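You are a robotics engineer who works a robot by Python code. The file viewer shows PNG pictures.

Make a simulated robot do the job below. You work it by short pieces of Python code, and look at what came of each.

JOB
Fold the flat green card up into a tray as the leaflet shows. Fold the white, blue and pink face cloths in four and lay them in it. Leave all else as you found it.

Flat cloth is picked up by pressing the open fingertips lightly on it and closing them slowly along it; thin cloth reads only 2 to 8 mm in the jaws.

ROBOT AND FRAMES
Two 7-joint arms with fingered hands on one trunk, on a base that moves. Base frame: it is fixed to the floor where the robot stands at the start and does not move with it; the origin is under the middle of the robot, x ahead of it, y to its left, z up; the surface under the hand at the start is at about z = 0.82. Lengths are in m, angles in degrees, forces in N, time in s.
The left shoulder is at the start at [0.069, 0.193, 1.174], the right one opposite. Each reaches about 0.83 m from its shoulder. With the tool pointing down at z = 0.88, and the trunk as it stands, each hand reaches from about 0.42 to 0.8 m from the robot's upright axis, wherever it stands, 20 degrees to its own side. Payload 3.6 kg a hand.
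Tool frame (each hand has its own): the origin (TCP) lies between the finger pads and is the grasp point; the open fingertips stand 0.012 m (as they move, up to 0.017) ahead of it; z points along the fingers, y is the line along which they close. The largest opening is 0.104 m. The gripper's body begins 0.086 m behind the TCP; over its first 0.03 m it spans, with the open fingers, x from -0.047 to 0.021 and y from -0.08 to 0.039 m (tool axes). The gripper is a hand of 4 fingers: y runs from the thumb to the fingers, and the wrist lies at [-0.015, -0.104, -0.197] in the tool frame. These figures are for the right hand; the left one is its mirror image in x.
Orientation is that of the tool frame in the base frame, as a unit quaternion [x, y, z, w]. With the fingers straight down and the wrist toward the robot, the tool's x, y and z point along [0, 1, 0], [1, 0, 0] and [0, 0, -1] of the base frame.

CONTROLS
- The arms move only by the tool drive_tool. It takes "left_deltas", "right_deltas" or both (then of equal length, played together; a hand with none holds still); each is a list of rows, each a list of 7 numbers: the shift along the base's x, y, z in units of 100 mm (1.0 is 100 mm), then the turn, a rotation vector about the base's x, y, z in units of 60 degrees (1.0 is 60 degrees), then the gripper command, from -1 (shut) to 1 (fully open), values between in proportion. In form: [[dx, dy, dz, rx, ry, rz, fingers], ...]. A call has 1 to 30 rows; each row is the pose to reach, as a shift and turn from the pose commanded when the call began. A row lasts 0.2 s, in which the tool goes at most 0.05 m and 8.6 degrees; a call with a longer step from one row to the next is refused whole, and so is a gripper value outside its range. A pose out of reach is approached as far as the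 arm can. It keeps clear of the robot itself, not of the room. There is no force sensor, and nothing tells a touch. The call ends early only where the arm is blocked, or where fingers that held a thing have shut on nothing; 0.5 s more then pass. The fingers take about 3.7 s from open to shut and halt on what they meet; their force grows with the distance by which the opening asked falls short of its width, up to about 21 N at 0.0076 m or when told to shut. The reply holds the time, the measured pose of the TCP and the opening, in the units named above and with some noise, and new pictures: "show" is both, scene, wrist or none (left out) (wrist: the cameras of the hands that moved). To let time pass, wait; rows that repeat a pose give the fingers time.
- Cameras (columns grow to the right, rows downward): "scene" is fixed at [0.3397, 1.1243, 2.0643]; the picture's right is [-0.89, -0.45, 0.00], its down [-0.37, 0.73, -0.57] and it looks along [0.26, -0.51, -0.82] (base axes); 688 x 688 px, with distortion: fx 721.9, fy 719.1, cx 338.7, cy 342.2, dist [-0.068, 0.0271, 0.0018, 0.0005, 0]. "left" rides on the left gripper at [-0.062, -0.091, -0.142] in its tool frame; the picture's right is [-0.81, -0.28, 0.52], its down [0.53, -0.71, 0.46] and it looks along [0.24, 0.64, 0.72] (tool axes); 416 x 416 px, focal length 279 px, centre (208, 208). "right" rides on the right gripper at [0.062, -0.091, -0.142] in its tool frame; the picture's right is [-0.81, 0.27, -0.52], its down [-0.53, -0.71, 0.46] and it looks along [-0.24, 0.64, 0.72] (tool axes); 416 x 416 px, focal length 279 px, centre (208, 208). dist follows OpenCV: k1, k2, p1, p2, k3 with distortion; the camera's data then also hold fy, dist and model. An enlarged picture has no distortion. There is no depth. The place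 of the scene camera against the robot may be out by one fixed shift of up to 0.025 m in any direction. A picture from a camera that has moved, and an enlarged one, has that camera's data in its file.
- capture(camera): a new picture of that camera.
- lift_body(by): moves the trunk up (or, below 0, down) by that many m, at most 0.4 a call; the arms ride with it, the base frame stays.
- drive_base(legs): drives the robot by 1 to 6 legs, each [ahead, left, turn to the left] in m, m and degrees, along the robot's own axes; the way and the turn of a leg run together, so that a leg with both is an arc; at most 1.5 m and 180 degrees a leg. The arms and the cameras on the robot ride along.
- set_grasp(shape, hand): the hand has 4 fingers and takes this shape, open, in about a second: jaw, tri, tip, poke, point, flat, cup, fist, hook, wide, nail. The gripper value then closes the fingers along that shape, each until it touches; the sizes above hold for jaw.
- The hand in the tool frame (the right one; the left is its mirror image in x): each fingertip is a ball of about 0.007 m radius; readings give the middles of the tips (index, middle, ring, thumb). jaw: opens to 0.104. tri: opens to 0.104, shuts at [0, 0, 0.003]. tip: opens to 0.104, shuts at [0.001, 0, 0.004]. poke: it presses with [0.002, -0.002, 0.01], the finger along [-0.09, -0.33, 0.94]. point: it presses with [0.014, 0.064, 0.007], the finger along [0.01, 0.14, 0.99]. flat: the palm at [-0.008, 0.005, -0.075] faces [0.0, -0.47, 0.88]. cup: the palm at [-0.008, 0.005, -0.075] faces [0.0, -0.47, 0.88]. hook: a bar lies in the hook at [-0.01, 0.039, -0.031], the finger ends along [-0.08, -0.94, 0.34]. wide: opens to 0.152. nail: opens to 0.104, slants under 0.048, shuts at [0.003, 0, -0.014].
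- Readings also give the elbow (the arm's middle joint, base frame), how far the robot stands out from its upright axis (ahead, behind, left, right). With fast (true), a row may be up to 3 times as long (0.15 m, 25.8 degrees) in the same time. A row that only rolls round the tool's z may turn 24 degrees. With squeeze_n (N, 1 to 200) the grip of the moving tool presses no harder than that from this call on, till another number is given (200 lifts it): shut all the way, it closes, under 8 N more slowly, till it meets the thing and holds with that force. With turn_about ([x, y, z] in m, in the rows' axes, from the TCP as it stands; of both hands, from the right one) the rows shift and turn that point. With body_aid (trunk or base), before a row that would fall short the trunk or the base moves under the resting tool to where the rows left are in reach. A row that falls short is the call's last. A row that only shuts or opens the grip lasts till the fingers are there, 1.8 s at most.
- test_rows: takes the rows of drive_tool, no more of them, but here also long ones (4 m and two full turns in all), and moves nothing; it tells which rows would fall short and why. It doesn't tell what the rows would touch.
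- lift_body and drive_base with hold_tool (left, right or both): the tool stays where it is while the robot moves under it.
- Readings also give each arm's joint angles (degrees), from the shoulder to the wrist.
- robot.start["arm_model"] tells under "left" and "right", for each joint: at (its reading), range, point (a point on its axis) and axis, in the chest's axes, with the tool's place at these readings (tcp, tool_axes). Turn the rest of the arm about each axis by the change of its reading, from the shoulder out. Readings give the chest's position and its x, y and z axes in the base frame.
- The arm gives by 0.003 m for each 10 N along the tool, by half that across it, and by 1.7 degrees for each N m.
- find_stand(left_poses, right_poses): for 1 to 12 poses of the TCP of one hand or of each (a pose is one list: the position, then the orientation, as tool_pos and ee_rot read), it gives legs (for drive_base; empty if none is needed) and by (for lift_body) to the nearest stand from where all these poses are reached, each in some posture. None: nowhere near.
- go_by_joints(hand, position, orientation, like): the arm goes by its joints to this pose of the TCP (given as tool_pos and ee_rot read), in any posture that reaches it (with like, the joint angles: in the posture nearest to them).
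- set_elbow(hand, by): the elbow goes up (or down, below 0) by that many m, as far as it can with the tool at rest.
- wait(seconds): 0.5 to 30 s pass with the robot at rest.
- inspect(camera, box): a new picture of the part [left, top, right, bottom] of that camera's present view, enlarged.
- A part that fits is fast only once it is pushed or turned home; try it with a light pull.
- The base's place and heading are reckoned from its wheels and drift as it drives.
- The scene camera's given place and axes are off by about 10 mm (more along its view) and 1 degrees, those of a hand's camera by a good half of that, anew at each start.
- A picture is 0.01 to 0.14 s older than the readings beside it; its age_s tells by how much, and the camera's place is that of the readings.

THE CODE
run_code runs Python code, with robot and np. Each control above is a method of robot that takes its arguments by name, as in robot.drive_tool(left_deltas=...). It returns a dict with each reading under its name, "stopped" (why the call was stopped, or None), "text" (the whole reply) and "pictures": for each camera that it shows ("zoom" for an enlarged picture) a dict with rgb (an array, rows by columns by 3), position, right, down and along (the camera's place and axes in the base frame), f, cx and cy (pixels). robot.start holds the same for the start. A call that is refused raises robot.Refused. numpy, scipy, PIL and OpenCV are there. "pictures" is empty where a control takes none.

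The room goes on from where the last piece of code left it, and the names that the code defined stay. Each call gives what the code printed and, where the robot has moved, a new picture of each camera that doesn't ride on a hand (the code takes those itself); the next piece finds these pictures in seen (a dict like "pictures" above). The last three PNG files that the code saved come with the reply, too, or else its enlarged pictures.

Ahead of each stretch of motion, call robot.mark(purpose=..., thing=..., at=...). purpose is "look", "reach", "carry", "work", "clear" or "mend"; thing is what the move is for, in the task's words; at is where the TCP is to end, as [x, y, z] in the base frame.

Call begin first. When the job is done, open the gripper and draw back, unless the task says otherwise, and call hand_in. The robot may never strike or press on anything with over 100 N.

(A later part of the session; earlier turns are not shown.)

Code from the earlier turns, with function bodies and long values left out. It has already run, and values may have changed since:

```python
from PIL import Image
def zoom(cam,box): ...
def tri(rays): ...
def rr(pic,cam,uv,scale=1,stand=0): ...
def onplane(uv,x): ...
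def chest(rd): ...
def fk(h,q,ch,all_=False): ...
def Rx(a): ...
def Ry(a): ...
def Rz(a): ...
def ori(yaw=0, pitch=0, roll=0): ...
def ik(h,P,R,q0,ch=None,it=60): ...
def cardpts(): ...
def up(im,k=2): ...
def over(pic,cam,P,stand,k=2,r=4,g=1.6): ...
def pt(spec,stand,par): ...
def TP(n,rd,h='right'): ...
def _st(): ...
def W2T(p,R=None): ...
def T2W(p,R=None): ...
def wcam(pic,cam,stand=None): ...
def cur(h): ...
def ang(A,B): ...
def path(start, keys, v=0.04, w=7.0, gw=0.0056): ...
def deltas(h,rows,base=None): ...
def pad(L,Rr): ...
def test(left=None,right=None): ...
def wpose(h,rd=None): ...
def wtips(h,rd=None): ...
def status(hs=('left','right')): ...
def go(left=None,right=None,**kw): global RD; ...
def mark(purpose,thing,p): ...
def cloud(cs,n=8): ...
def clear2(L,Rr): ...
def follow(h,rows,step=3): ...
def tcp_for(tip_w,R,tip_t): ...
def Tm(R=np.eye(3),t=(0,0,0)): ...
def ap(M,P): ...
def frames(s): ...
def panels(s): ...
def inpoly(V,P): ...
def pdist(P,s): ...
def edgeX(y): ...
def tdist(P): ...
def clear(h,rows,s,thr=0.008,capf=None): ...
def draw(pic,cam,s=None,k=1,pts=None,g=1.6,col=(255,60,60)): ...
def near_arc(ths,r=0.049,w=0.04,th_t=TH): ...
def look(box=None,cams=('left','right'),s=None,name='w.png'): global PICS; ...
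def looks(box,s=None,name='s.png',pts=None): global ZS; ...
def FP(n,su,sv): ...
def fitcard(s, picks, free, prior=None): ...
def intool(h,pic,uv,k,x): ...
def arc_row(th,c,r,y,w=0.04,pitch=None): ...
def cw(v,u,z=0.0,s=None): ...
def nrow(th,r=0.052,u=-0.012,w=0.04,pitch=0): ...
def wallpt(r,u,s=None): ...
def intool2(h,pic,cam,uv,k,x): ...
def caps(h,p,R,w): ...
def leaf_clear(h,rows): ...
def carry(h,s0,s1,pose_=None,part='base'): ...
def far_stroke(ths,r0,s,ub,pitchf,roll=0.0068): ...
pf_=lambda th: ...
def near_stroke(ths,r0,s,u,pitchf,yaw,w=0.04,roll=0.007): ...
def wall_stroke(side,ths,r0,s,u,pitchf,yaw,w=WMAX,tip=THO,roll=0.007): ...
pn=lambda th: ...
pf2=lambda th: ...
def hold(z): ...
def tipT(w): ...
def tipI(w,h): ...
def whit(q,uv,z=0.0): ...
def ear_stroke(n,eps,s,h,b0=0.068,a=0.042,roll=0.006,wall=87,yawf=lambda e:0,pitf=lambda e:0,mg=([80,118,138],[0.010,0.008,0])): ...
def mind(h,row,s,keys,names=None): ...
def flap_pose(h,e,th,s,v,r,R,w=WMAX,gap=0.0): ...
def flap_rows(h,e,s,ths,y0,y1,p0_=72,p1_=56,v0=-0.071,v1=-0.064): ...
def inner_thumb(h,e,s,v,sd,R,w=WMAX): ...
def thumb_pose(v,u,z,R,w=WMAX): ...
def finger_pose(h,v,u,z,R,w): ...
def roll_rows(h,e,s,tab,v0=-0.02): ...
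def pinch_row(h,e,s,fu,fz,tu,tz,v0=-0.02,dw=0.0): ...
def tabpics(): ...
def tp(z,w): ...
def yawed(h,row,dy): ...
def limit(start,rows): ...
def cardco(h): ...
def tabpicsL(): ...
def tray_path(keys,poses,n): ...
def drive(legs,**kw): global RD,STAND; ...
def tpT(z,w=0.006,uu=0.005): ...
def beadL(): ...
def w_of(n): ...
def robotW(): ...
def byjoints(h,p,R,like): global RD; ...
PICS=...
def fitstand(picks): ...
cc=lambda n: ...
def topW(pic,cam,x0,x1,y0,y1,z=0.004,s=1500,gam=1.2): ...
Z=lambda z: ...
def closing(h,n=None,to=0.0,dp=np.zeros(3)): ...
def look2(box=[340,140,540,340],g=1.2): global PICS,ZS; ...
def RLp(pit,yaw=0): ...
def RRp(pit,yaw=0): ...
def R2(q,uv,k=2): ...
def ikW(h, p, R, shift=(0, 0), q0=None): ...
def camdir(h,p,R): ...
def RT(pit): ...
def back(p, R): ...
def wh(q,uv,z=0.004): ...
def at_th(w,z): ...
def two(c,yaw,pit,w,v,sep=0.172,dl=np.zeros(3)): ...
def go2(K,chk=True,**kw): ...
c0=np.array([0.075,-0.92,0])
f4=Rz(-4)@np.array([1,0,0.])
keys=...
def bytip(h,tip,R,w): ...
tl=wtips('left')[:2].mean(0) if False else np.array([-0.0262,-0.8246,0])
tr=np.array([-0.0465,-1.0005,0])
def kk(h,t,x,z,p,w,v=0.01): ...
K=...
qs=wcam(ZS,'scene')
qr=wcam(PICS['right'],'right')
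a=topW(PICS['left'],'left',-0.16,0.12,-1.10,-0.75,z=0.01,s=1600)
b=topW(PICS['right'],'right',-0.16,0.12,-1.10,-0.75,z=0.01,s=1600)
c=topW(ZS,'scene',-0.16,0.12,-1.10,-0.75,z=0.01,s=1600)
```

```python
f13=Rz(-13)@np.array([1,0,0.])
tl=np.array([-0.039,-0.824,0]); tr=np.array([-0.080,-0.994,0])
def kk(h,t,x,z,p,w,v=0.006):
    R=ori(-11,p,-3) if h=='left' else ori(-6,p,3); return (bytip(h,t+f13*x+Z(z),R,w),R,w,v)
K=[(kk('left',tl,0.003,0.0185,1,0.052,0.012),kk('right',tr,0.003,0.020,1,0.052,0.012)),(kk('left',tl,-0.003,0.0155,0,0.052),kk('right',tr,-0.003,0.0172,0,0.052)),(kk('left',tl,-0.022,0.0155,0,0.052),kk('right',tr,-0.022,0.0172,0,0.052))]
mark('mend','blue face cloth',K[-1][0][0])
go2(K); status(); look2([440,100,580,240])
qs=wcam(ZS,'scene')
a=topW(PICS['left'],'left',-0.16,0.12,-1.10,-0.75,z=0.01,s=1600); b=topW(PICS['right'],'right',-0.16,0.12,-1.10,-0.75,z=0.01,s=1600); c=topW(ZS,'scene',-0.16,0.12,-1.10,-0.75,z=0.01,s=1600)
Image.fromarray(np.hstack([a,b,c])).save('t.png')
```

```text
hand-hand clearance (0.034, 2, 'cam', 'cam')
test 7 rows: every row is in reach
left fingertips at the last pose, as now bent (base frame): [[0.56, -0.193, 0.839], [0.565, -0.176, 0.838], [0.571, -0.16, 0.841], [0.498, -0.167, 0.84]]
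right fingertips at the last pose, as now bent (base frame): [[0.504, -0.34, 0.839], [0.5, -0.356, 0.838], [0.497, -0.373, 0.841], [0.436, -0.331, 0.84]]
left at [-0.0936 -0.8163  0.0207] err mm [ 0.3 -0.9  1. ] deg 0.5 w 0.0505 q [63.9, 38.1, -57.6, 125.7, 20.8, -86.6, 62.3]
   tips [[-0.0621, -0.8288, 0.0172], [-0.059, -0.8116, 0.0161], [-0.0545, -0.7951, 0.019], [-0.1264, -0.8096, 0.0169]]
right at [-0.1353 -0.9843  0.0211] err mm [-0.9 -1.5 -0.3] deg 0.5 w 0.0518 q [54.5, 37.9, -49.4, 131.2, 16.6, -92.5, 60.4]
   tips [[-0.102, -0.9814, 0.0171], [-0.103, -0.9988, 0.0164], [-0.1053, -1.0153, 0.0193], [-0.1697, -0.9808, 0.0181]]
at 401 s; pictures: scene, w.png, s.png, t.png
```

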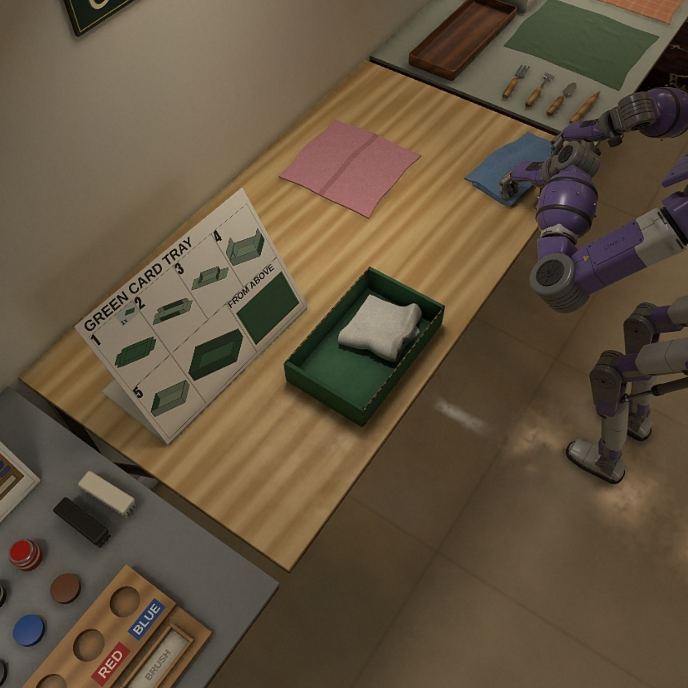

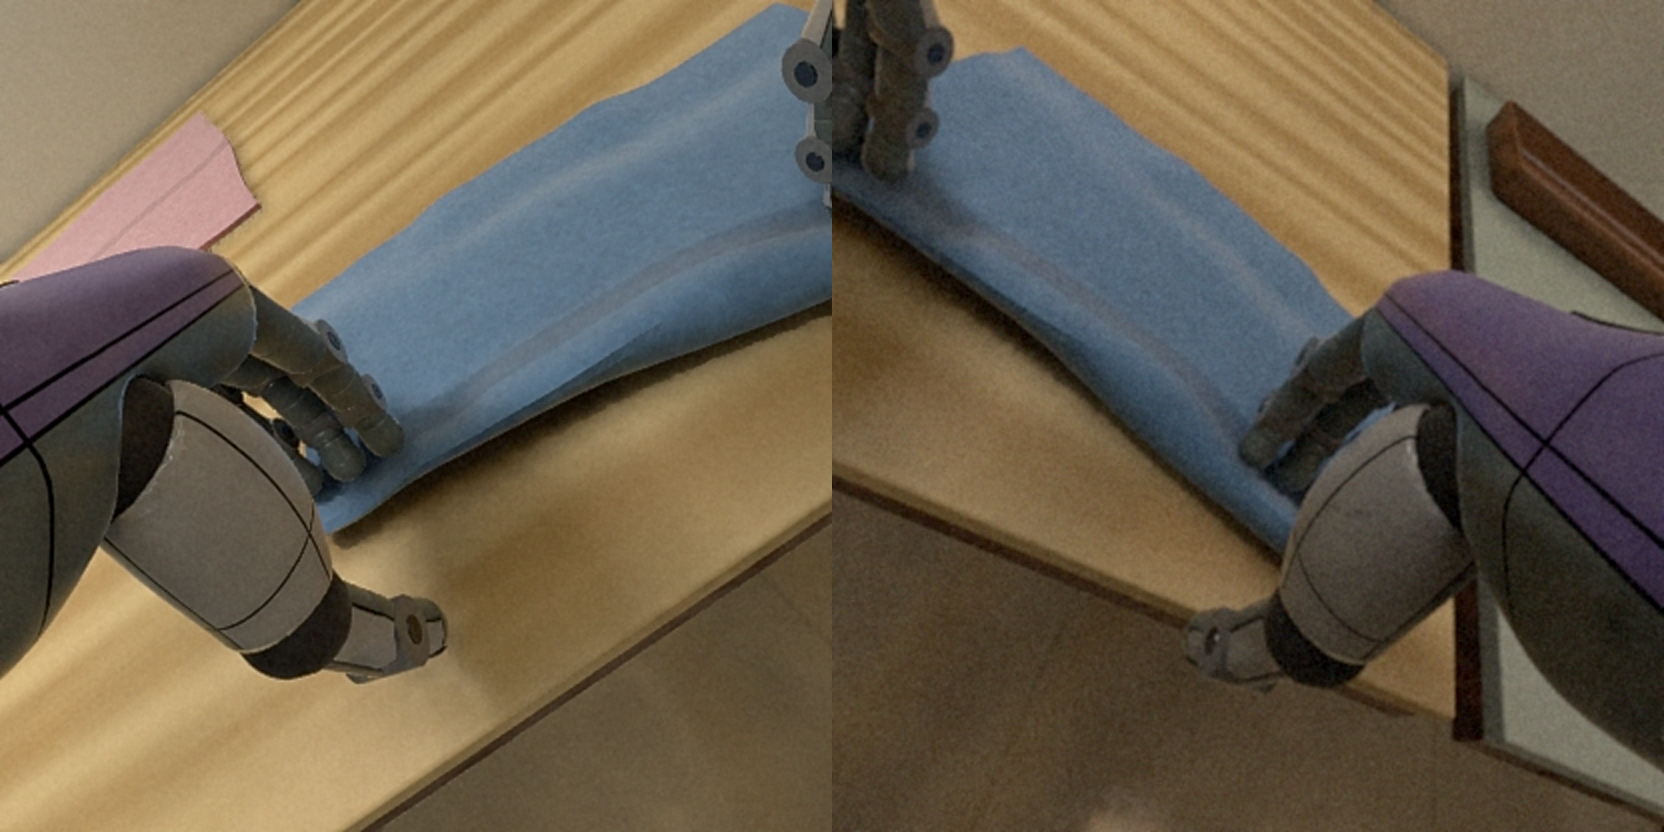

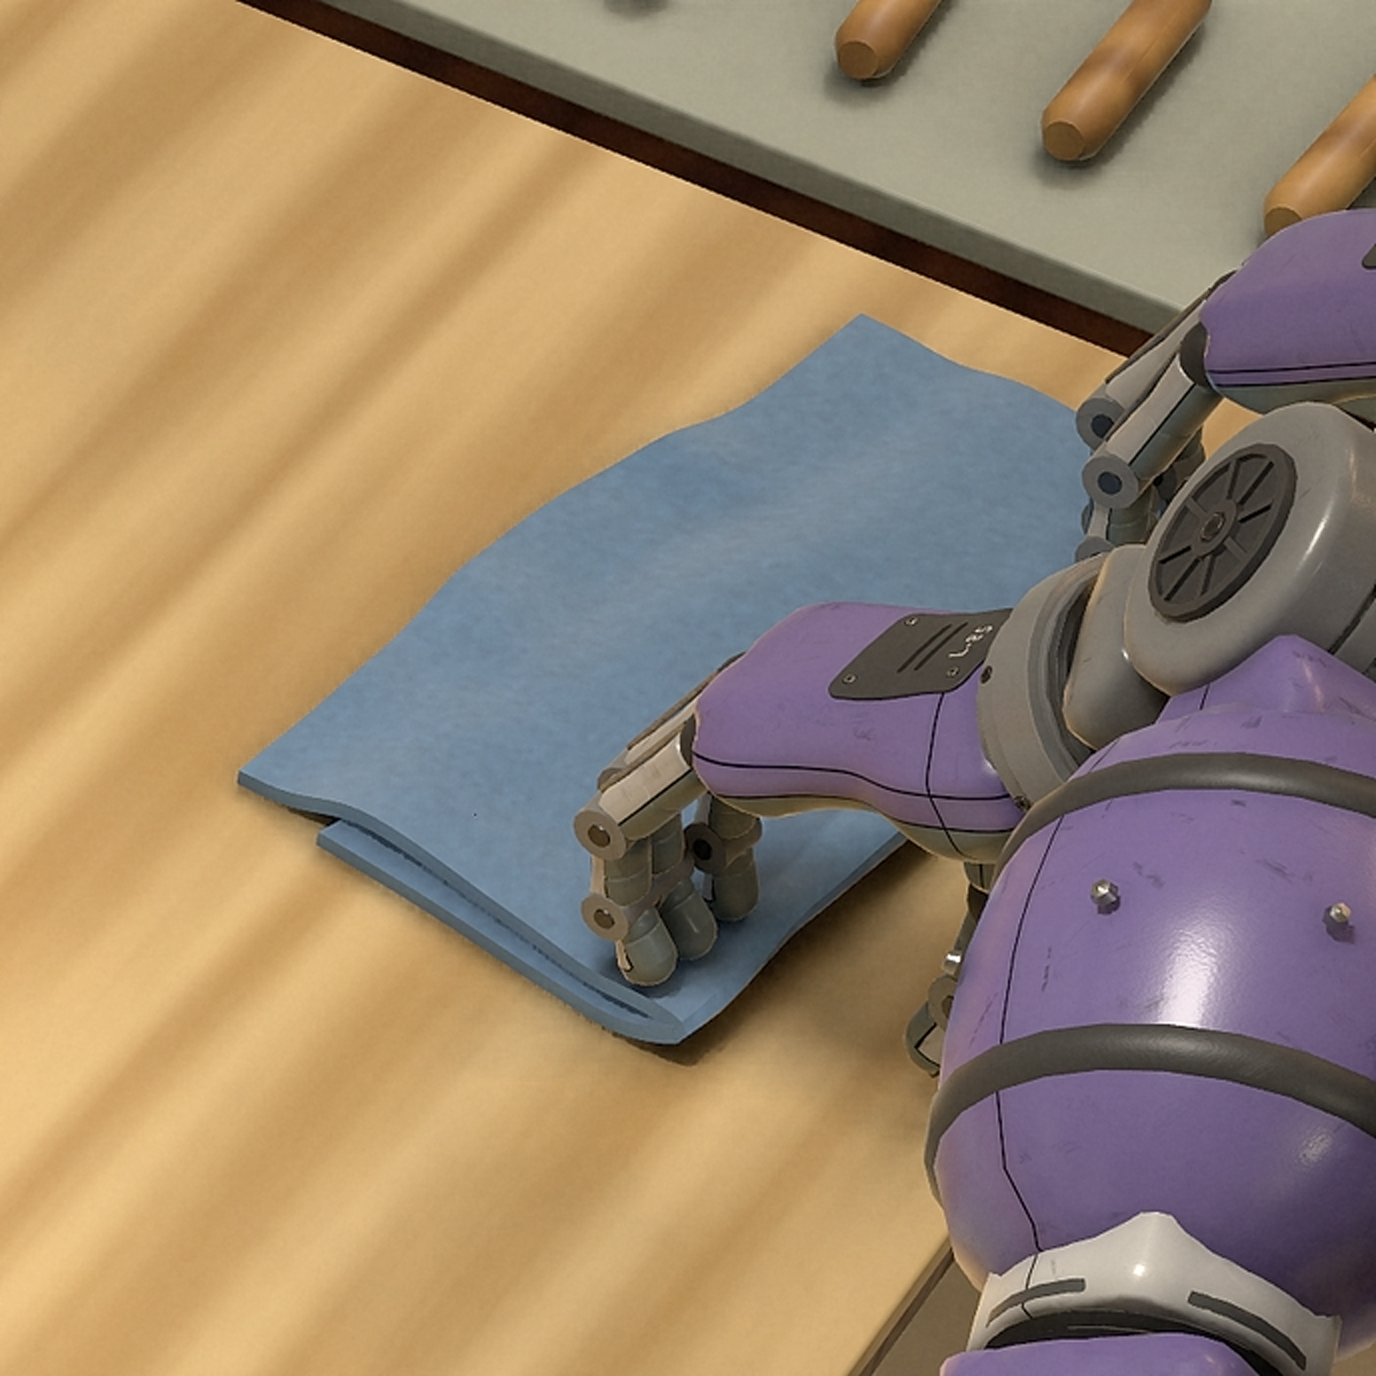

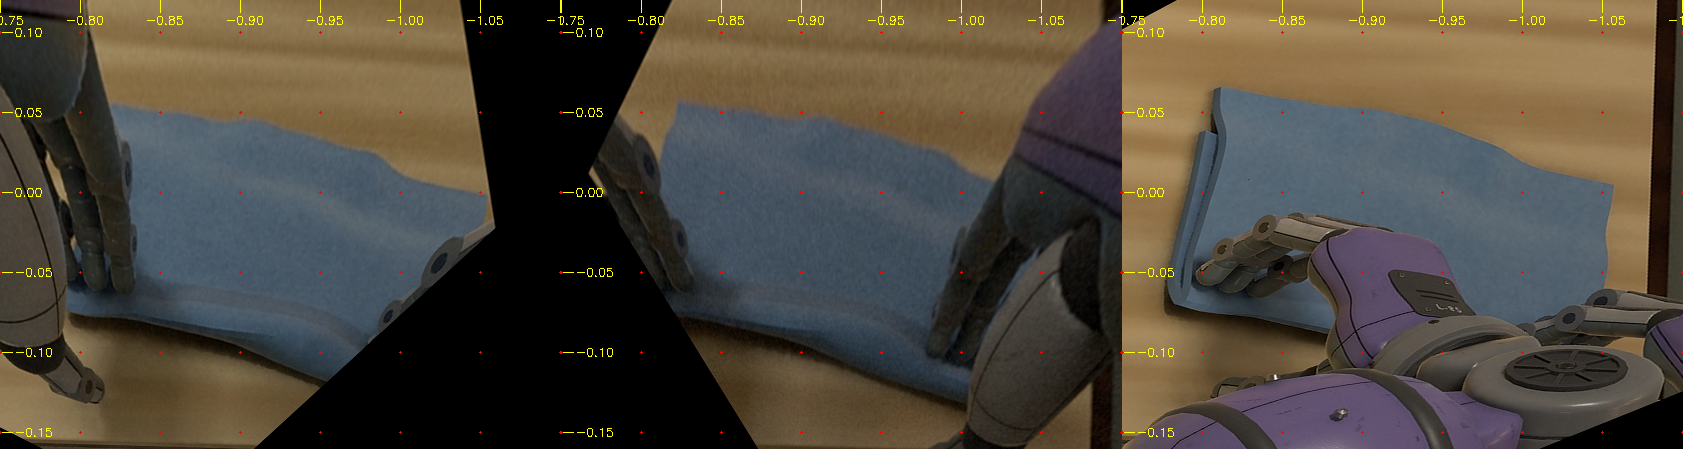

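```python
tl=np.array([-0.041,-0.827,0]); tr=np.array([-0.089,-0.994,0])
def kk(h,t,x,z,p,w,v=0.006):
    R=ori(-14,p,-3) if h=='left' else ori(-9,p,3); return (bytip(h,t+f13*x+Z(z),R,w),R,w,v)
K=[(kk('left',tl,-0.008,0.023,3,0.046,0.012),kk('right',tr,-0.005,0.024,3,0.046,0.012)),(kk('left',tl,0,0.019,5,0.042,0.008),kk('right',tr,0,0.020,5,0.042,0.008)),(kk('left',tl,0,0.012,6,0.042,0.004),kk('right',tr,0,0.0132,6,0.042,0.004))]
mark('mend','blue face cloth',K[-1][0][0])
go2(K); status()
L=[];Rr=[]
for w in np.linspace(0.042,0.0,11)[1:]:
    we=max(w,0.010); p=np.degrees(np.arcsin(0.0058/(we+0.015)))
    a=kk('left',tl,0,0.012,p,we); b=kk('right',tr,0,0.0132,p,we); L.append((a[0],a[1],w)); Rr.append((b[0],b[1],w))
clear2(L,Rr); go(L,Rr,squeeze_n=12); status(); look2([440,100,580,240])
```

```text
hand-hand clearance (0.034, 1, 'cam', 'cam')
test 5 rows: every row is in reach
left fingertips at the last pose, as now bent (base frame): [[0.583, -0.204, 0.836], [0.589, -0.188, 0.835], [0.595, -0.172, 0.838], [0.522, -0.175, 0.83]]
right fingertips at the last pose, as now bent (base frame): [[0.521, -0.347, 0.835], [0.516, -0.364, 0.834], [0.512, -0.38, 0.838], [0.454, -0.336, 0.829]]
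left at [-0.0696 -0.8242  0.0148] err mm [-0.  -1.5  1.7] deg 0.3 w 0.0419 q [63.9, 38.5, -59.5, 122.4, 16.1, -78.3, 60.7]
   tips [[-0.0437, -0.8379, 0.0143], [-0.0385, -0.8205, 0.0139], [-0.0349, -0.8049, 0.016], [-0.0976, -0.8178, 0.0092]]
right at [-0.1181 -0.9884  0.0144] err mm [-1.1 -1.6  0.1] deg 0.9 w 0.0422 q [52.8, 37.4, -51.1, 129.5, 7.5, -89.1, 62.9]
   tips [[-0.09, -0.9859, 0.0139], [-0.0921, -1.0034, 0.0127], [-0.0942, -1.0202, 0.0168], [-0.1465, -0.9842, 0.0087]]
hand-hand clearance (0.034, 0, 'cam', 'cam')
left at [-0.0553 -0.8275  0.0147] err mm [-0.9 -1.   1.6] deg 0.1 w 0.0106 q [61.3, 38.8, -60.0, 122.2, 6.8, -72.9, 62.5]
   tips [[-0.0474, -0.8358, 0.0151], [-0.0423, -0.8209, 0.0136], [-0.041, -0.8021, 0.0131], [-0.0627, -0.827, 0.0122]]
right at [-0.1028 -0.9902  0.0148] err mm [-1.2 -1.   0.5] deg 0.7 w 0.0096 q [51.5, 38.5, -53.5, 129.0, -1.3, -83.4, 65.4]
   tips [[-0.0896, -0.9856, 0.0143], [-0.0926, -1.0022, 0.0126], [-0.0991, -1.0184, 0.0148], [-0.1106, -0.9867, 0.011]]
at 405 s; pictures: scene, w.png, s.png
```

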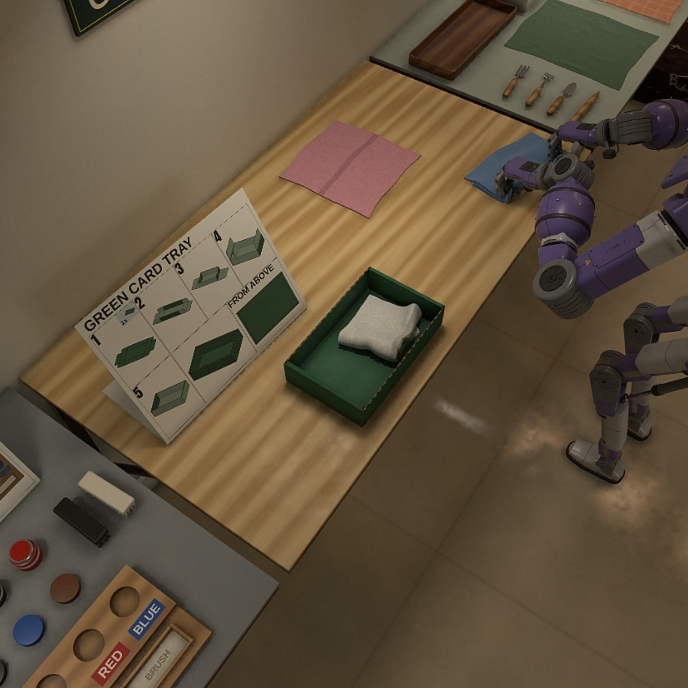

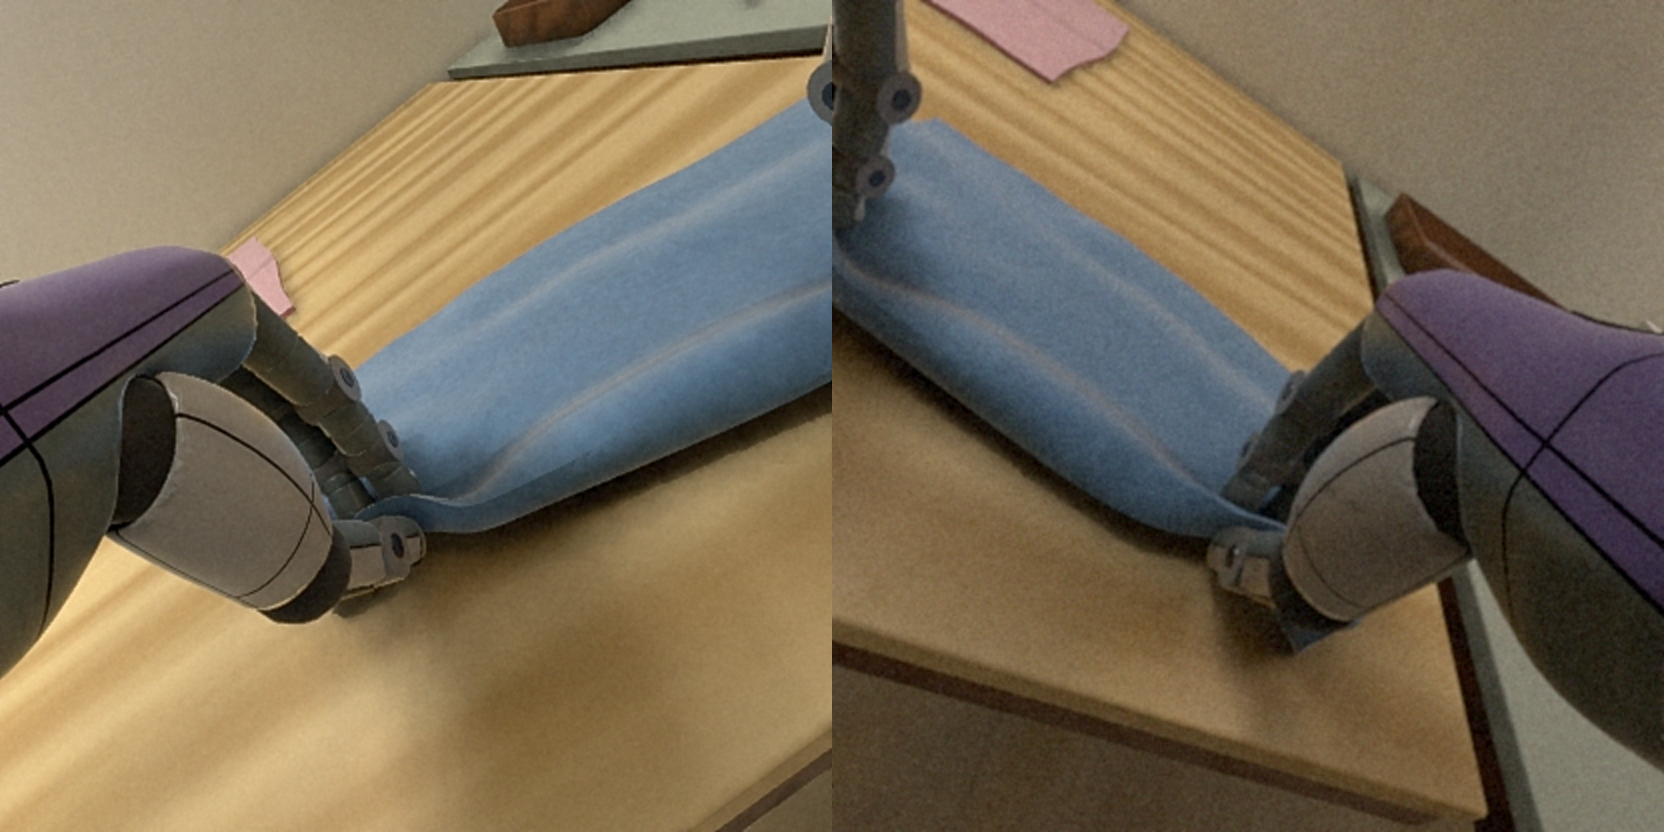

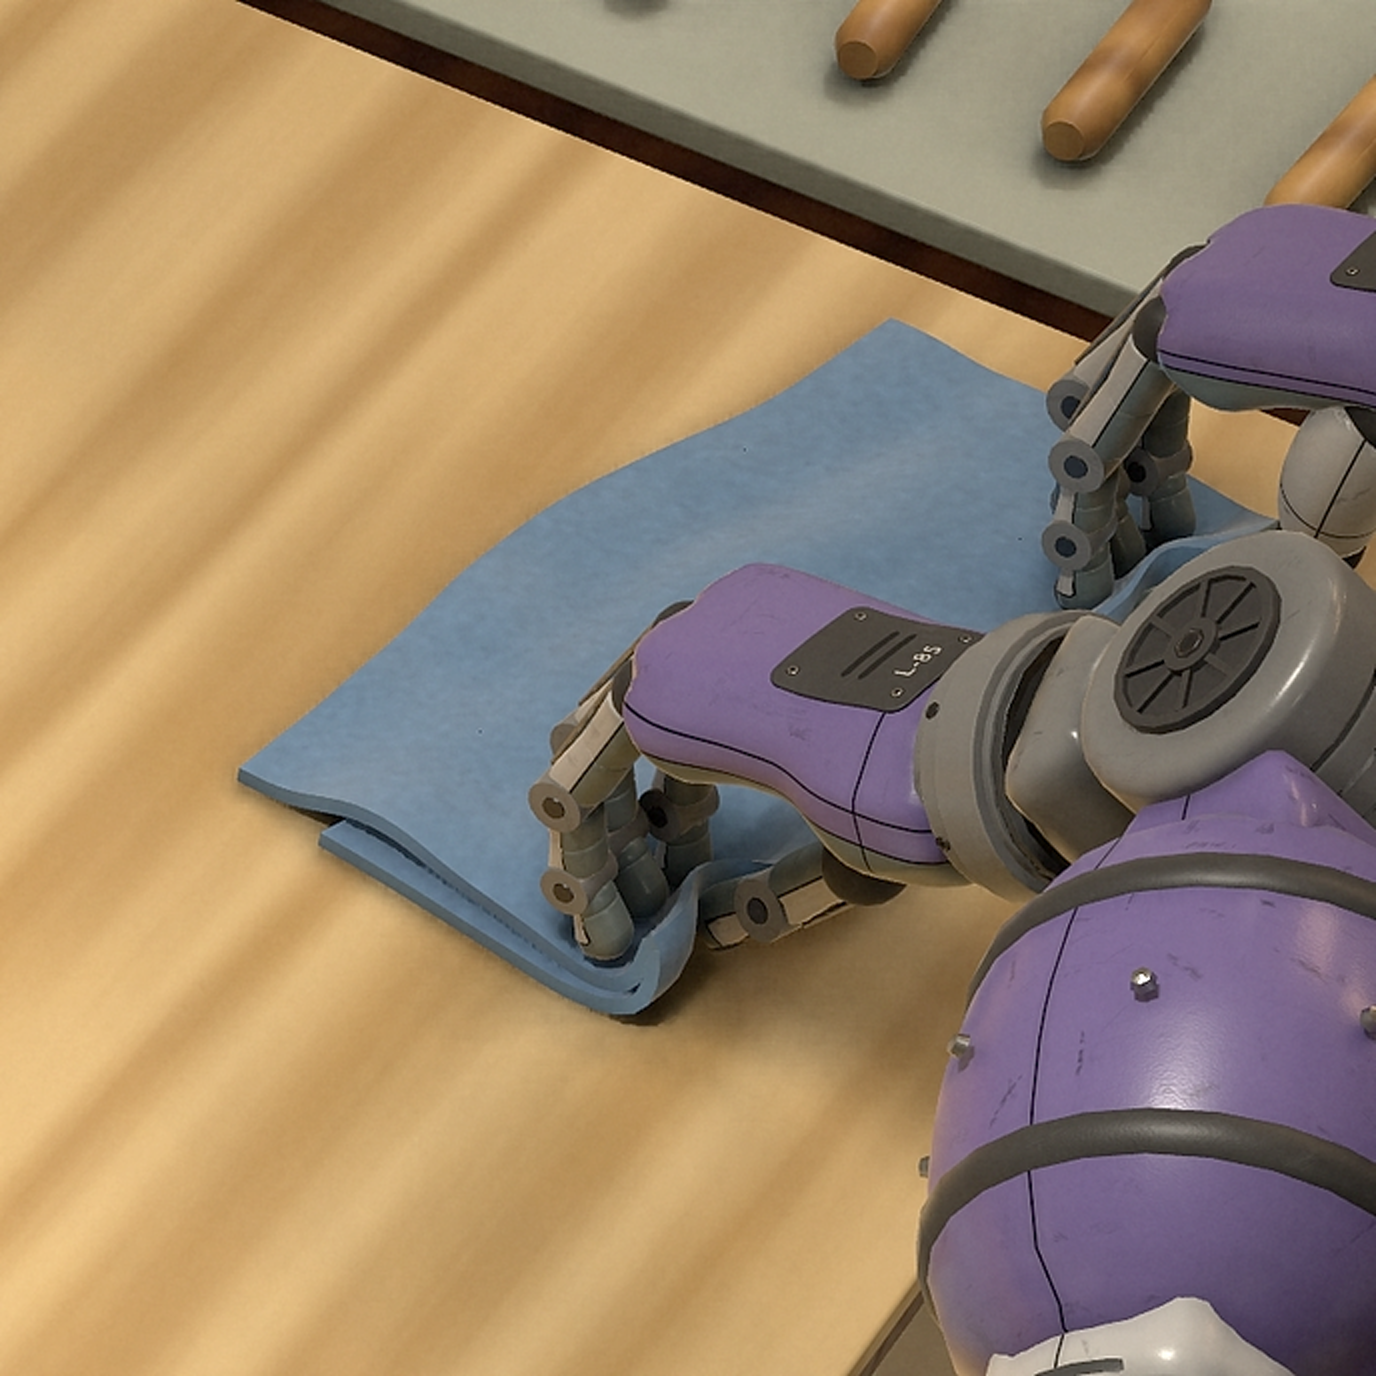

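```python
mark('mend','blue face cloth',np.array([-0.04,-0.82,0.15]))
go2([two((-0.073,-0.909,0.055),-13,11,0,0.014,0.169),two((-0.058,-0.906,0.115),-9,7,0,0.02,0.170),two((-0.052,-0.90,0.15),-6,4,0,0.02,0.170)])
status(); look2([430,70,610,250])
```

```text
hand-hand clearance (0.038, 0, 'cam', 'cam')
test 9 rows: every row is in reach
left fingertips at the last pose, as now bent (base frame): [[0.589, -0.192, 0.971], [0.595, -0.177, 0.97], [0.596, -0.158, 0.971], [0.573, -0.181, 0.972]]
right fingertips at the last pose, as now bent (base frame): [[0.555, -0.344, 0.968], [0.552, -0.361, 0.967], [0.546, -0.378, 0.969], [0.535, -0.345, 0.969]]
left at [-0.043  -0.816   0.1513] err mm [ 0.1 -0.6  1.3] deg 0.3 w 0.0076 q [80.8, 35.9, -49.5, 124.5, 36.4, -96.0, 58.6]
   tips [[-0.0353, -0.8232, 0.1487], [-0.0307, -0.8078, 0.1484], [-0.033, -0.7909, 0.1497], [-0.0513, -0.8159, 0.1488]]
right at [-0.0624 -0.986   0.1498] err mm [-1.5 -1.5 -0.2] deg 0.5 w 0.0083 q [73.9, 31.7, -40.7, 125.1, 31.7, -101.3, 52.0]
   tips [[-0.0522, -0.98, 0.1463], [-0.0527, -0.9973, 0.1463], [-0.0585, -1.0142, 0.1479], [-0.0704, -0.9831, 0.1469]]
at 408 s; pictures: scene, w.png, s.png
```

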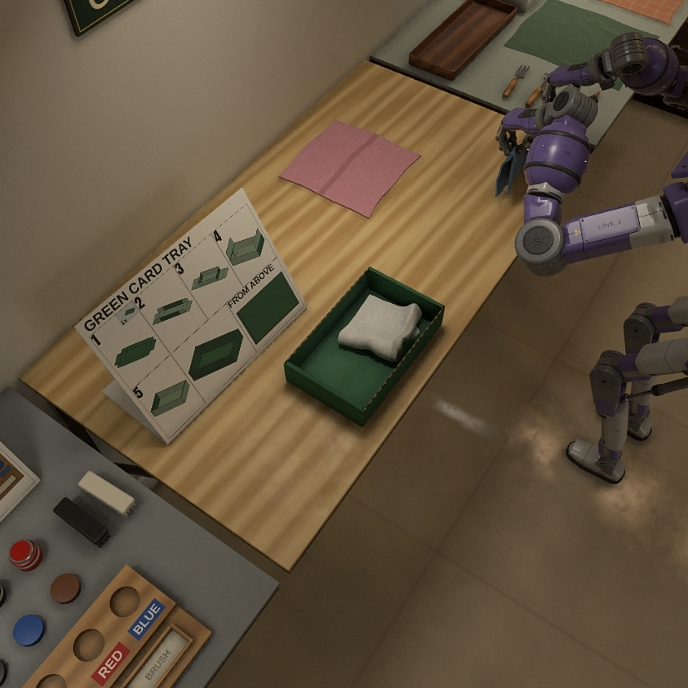

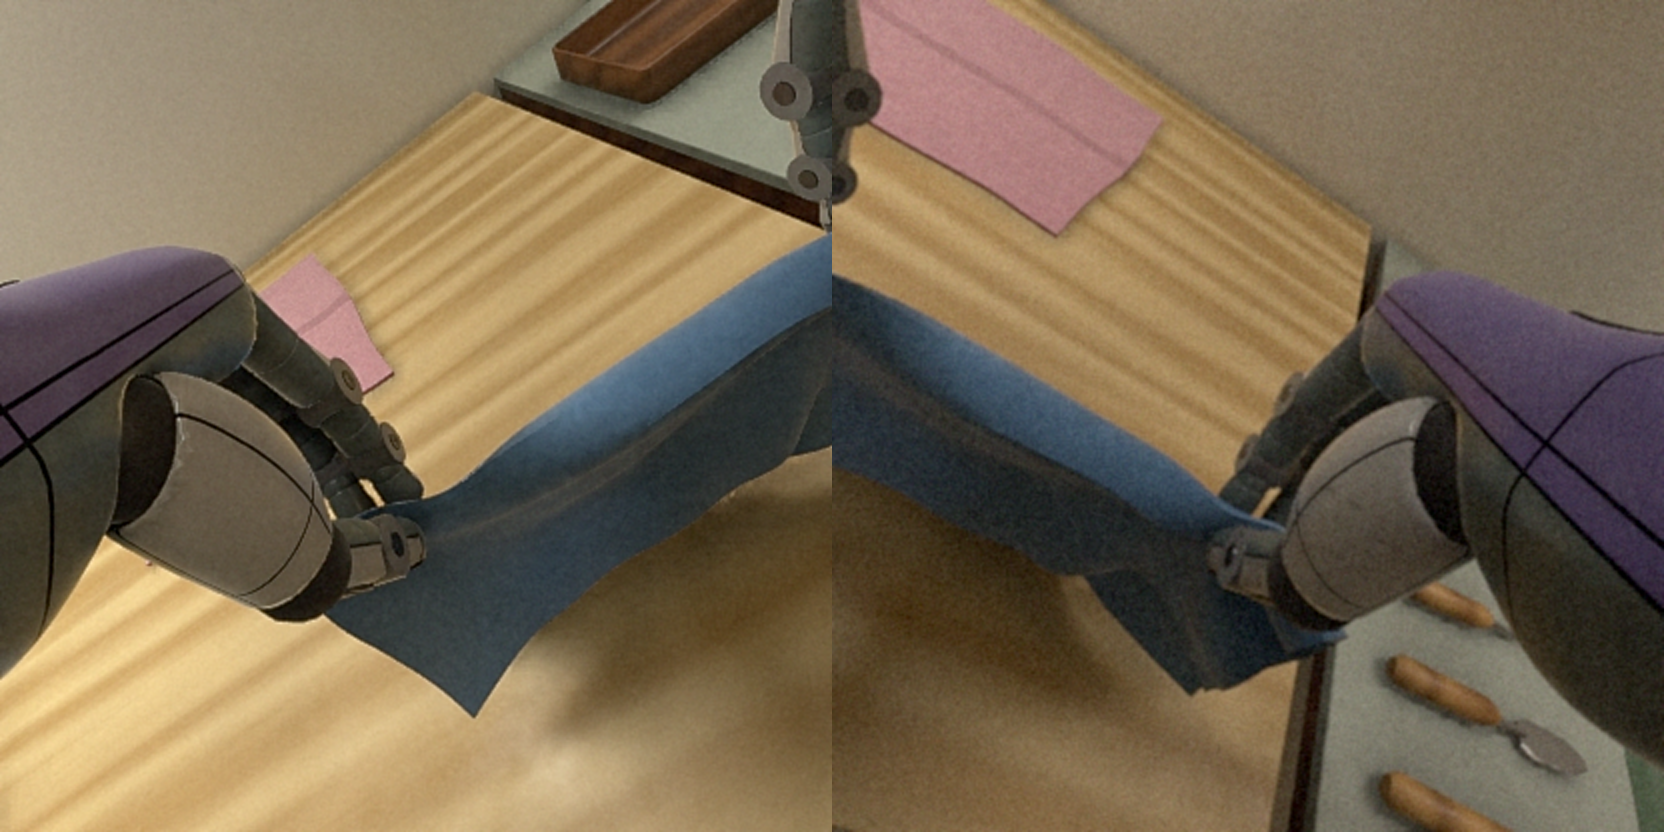

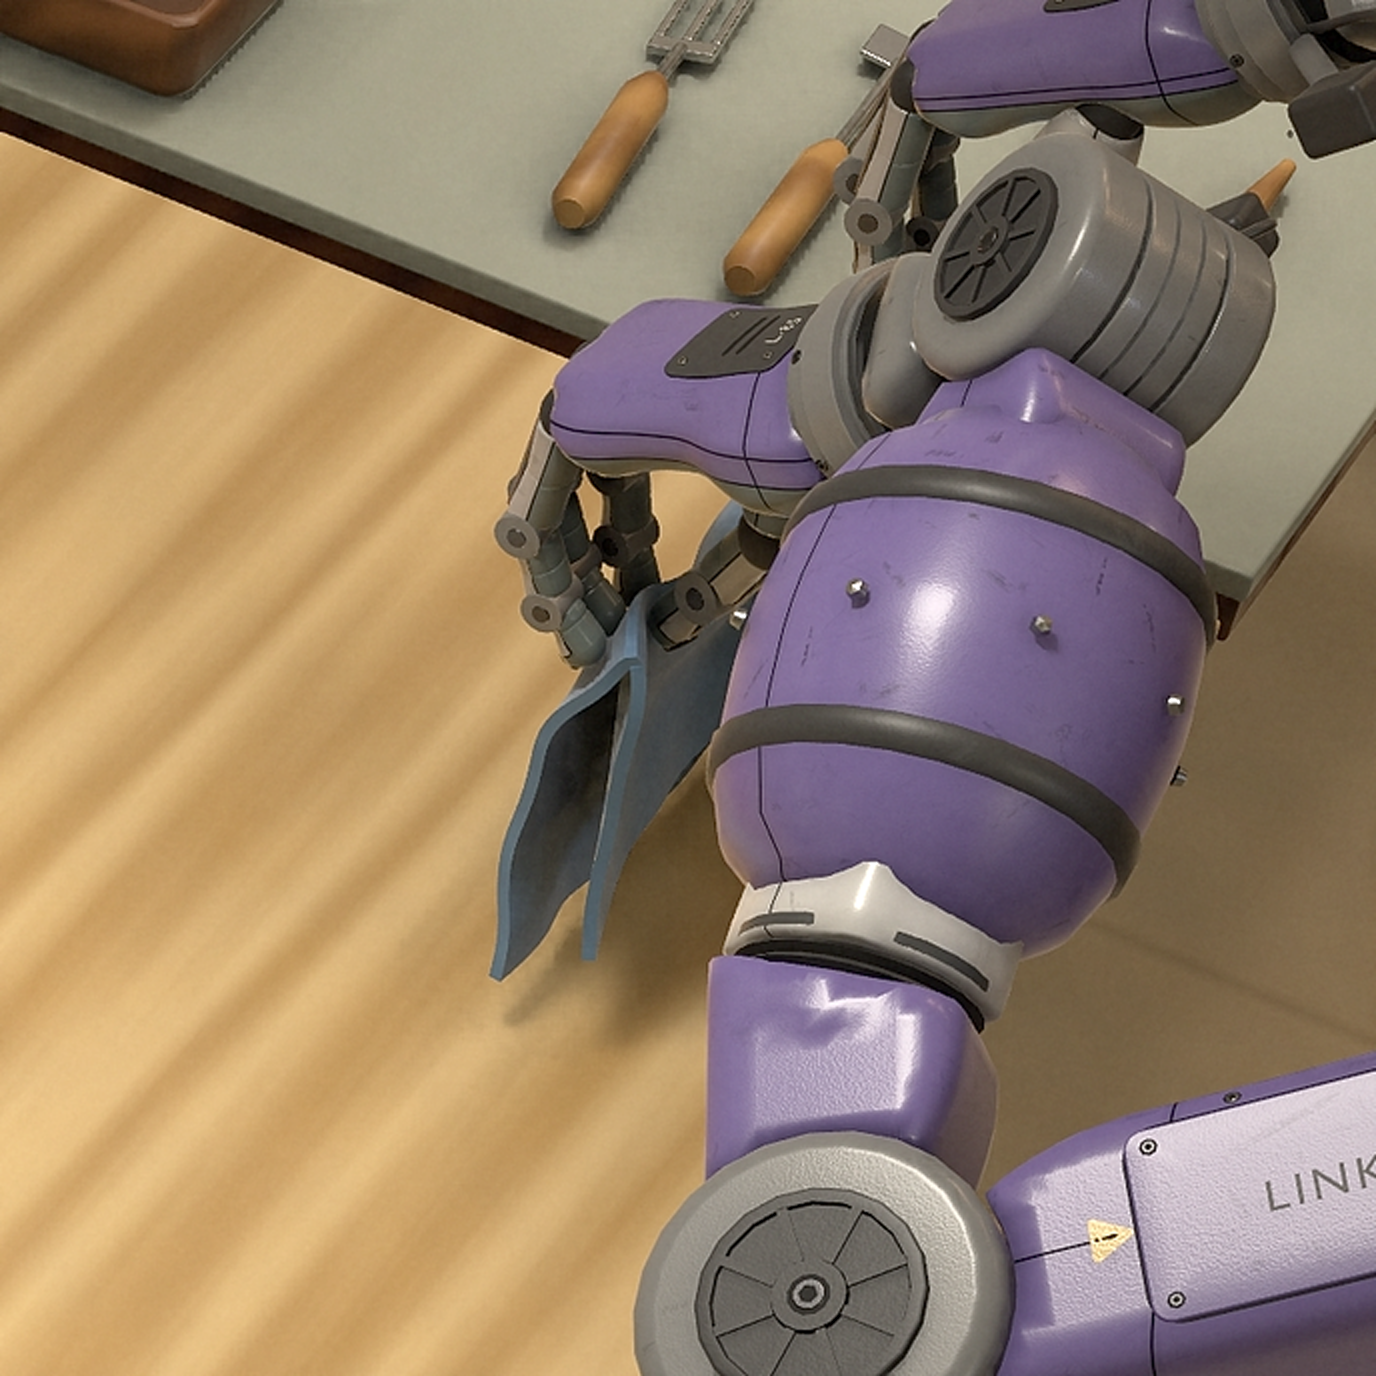

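```python
c0=np.array([-0.052,-0.90,0]); f6=Rz(-6)@np.array([1,0,0.])
keys=[(0.022,0.128,4),(0.066,0.11,4),(0.11,0.068,3),(0.14,0.032,2),(0.158,0.024,2)]
mark('mend','blue face cloth',np.array([0.115,-0.83,0.024]))
go2([two(c0+f6*x+Z(z),-6,p,0,0.018,0.173) for x,z,p in keys])
status(); look2([420,90,580,250])
```

```text
hand-hand clearance (0.046, 0, 'cam', 'cam')
test 12 rows: every row is in reach
left fingertips at the last pose, as now bent (base frame): [[0.743, -0.223, 0.844], [0.747, -0.208, 0.844], [0.747, -0.191, 0.845], [0.728, -0.214, 0.845]]
right fingertips at the last pose, as now bent (base frame): [[0.708, -0.38, 0.842], [0.705, -0.397, 0.842], [0.698, -0.413, 0.843], [0.689, -0.38, 0.843]]
left at [ 0.1144 -0.8311  0.0251] err mm [ 0.3 -0.6  1.1] deg 0.4 w 0.0056 q [82.2, 22.0, -54.6, 75.0, 32.9, -64.3, 39.4]
   tips [[0.1221, -0.8386, 0.022], [0.1252, -0.8224, 0.0213], [0.1233, -0.8056, 0.0236], [0.1061, -0.8309, 0.0229]]
right at [ 0.095  -1.0042  0.024 ] err mm [-1.1 -1.7  0. ] deg 0.8 w 0.0083 q [77.7, 19.5, -46.0, 75.6, 27.4, -68.0, 34.9]
   tips [[0.105, -0.9982, 0.0201], [0.1046, -1.0155, 0.0201], [0.0989, -1.0324, 0.0221], [0.0869, -1.0013, 0.0214]]
at 411 s; pictures: scene, w.png, s.png
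```

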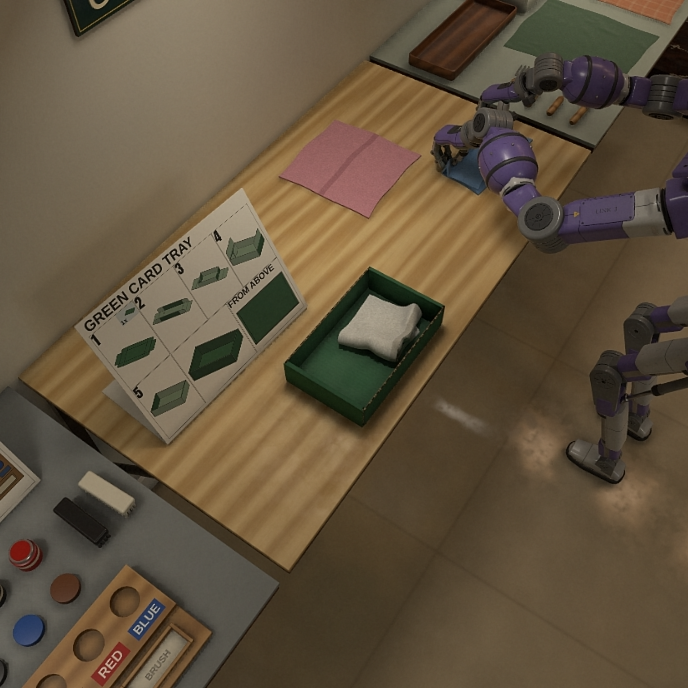

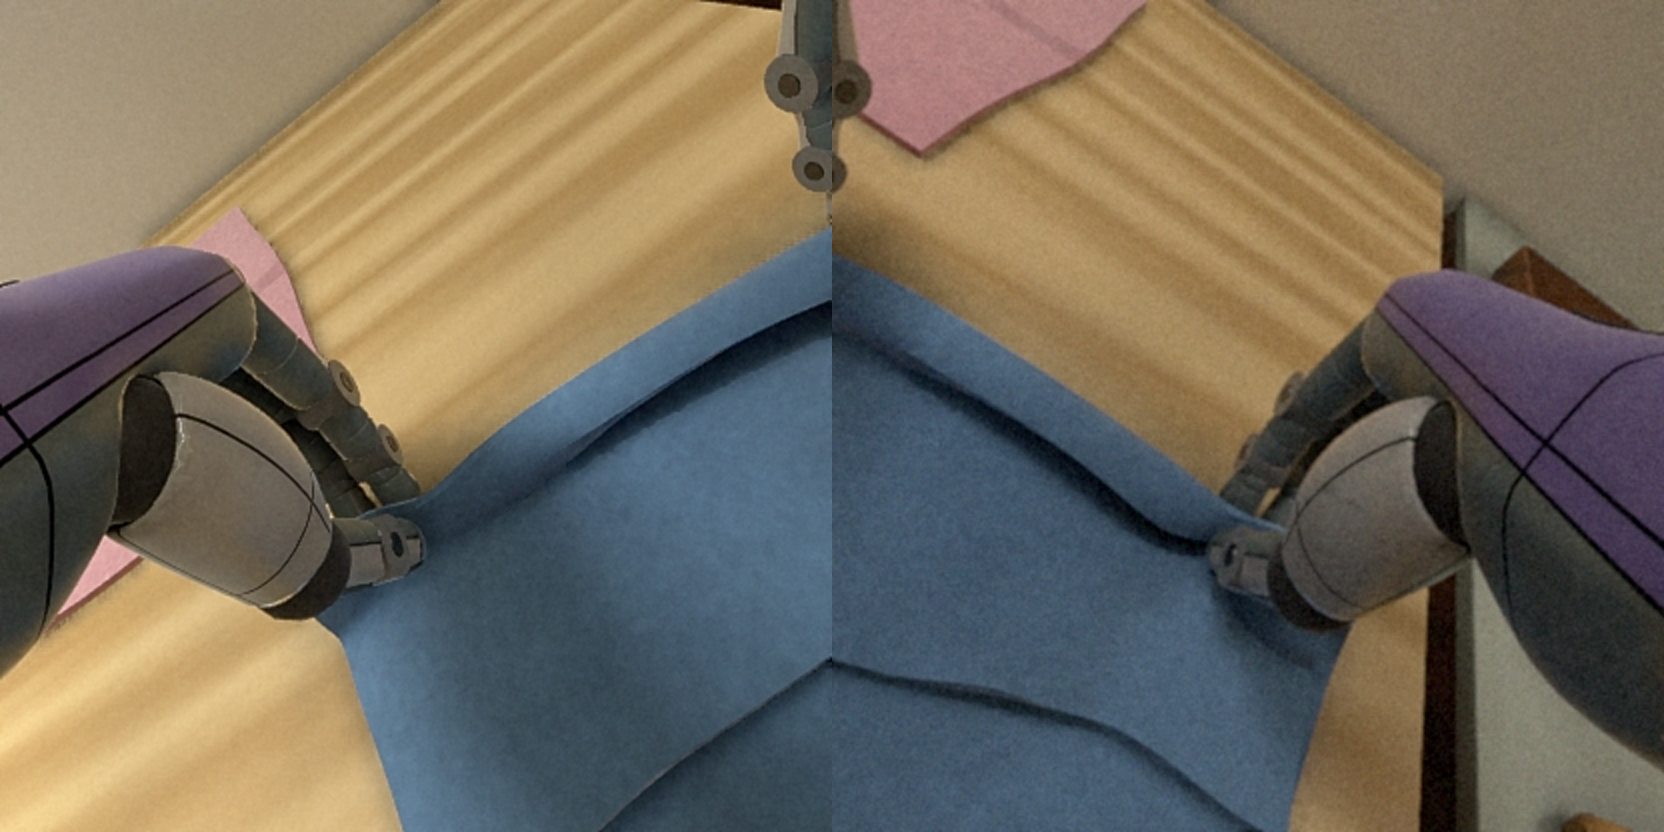

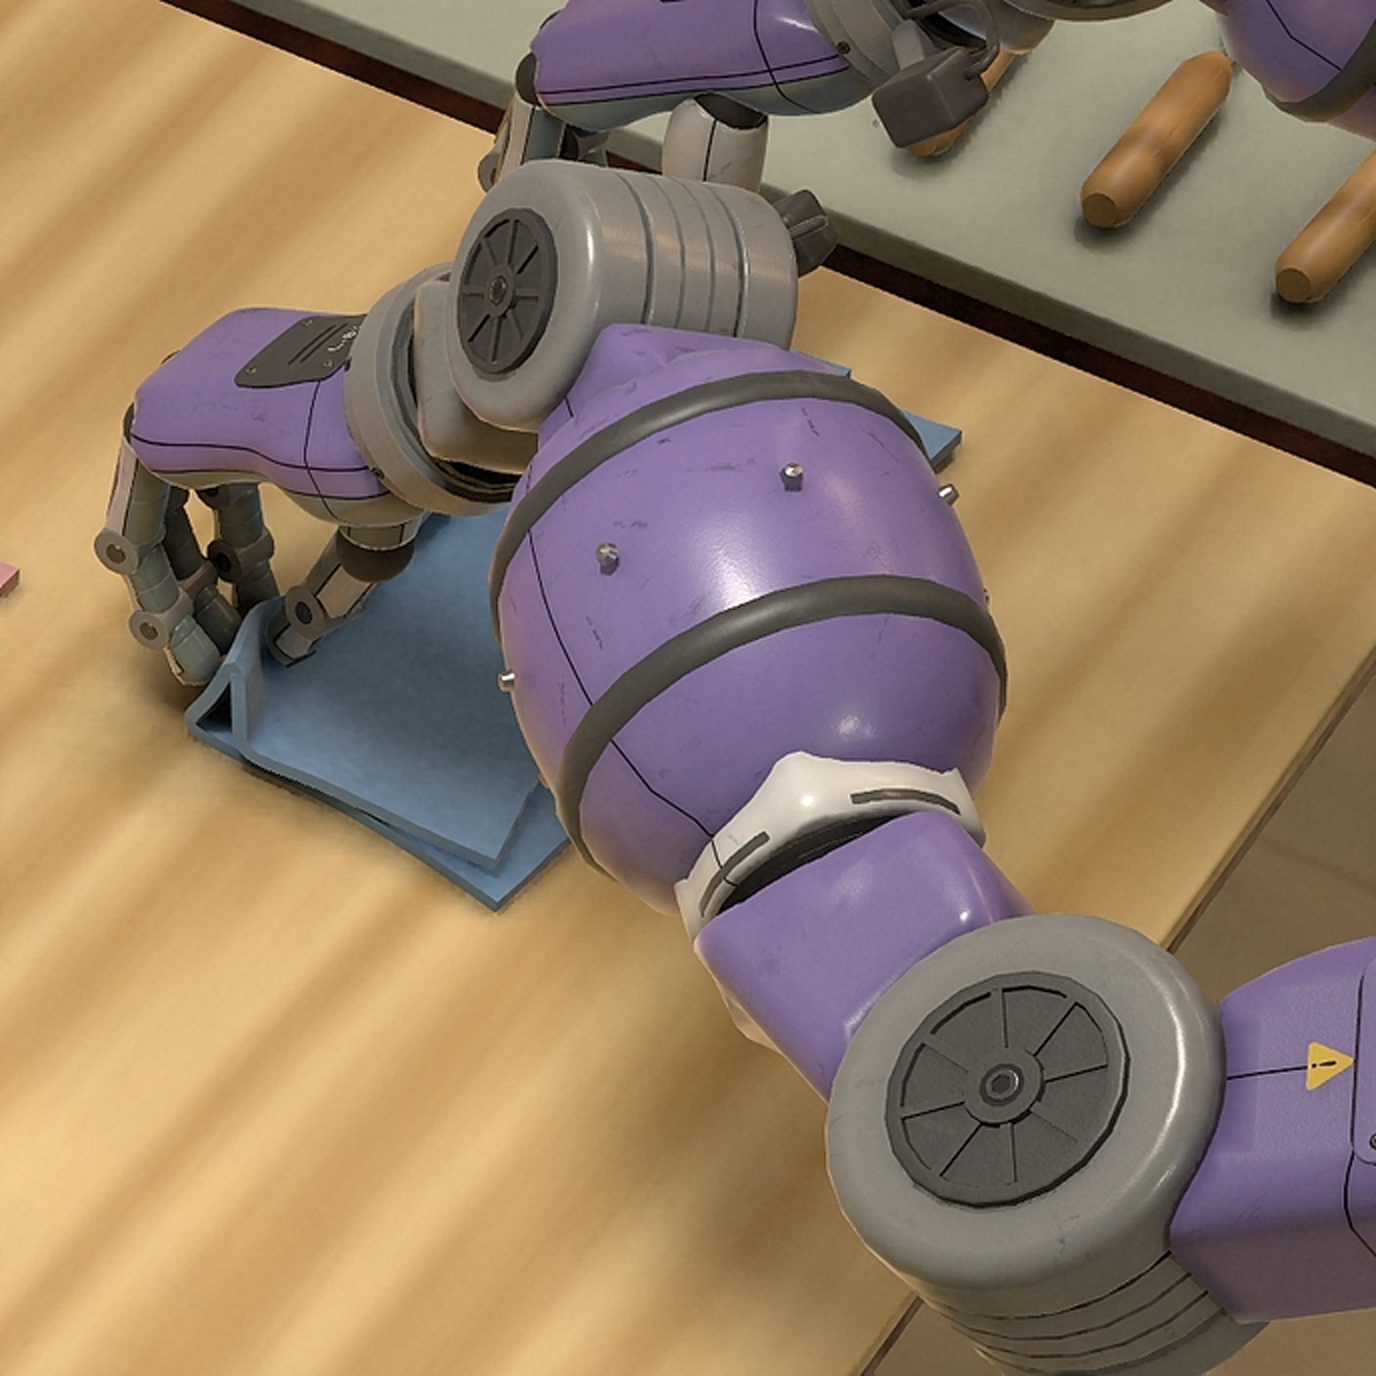

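```python
qs=wcam(ZS,'scene'); ql=wcam(PICS['left'],'left'); qr=wcam(PICS['right'],'right')
print('top NL',wh(qs,(497,864),0.010),'bot NL',wh(qs,(497,904),0.004),'top NR',wh(qs,(851,369),0.010),'bot NR',wh(qs,(962,430),0.004))
a=topW(PICS['left'],'left',-0.10,0.18,-1.10,-0.75,z=0.01,s=1600); b=topW(PICS['right'],'right',-0.10,0.18,-1.10,-0.75,z=0.01,s=1600); c=topW(ZS,'scene',-0.10,0.18,-1.10,-0.75,z=0.01,s=1600)
Image.fromarray(np.hstack([a,b,c])).save('t.png')
z3=zoom('right',[60,180,330,416]); Image.fromarray(draw(z3,'right',None,2.5,g=1.9)).save('b.png')
```

```text
top NL [ 0.018 -0.792] bot NL [ 0.013 -0.783] top NR [ 0.022 -1.042] bot NR [-0.017 -1.041]
at 411 s; pictures: t.png, b.png
```

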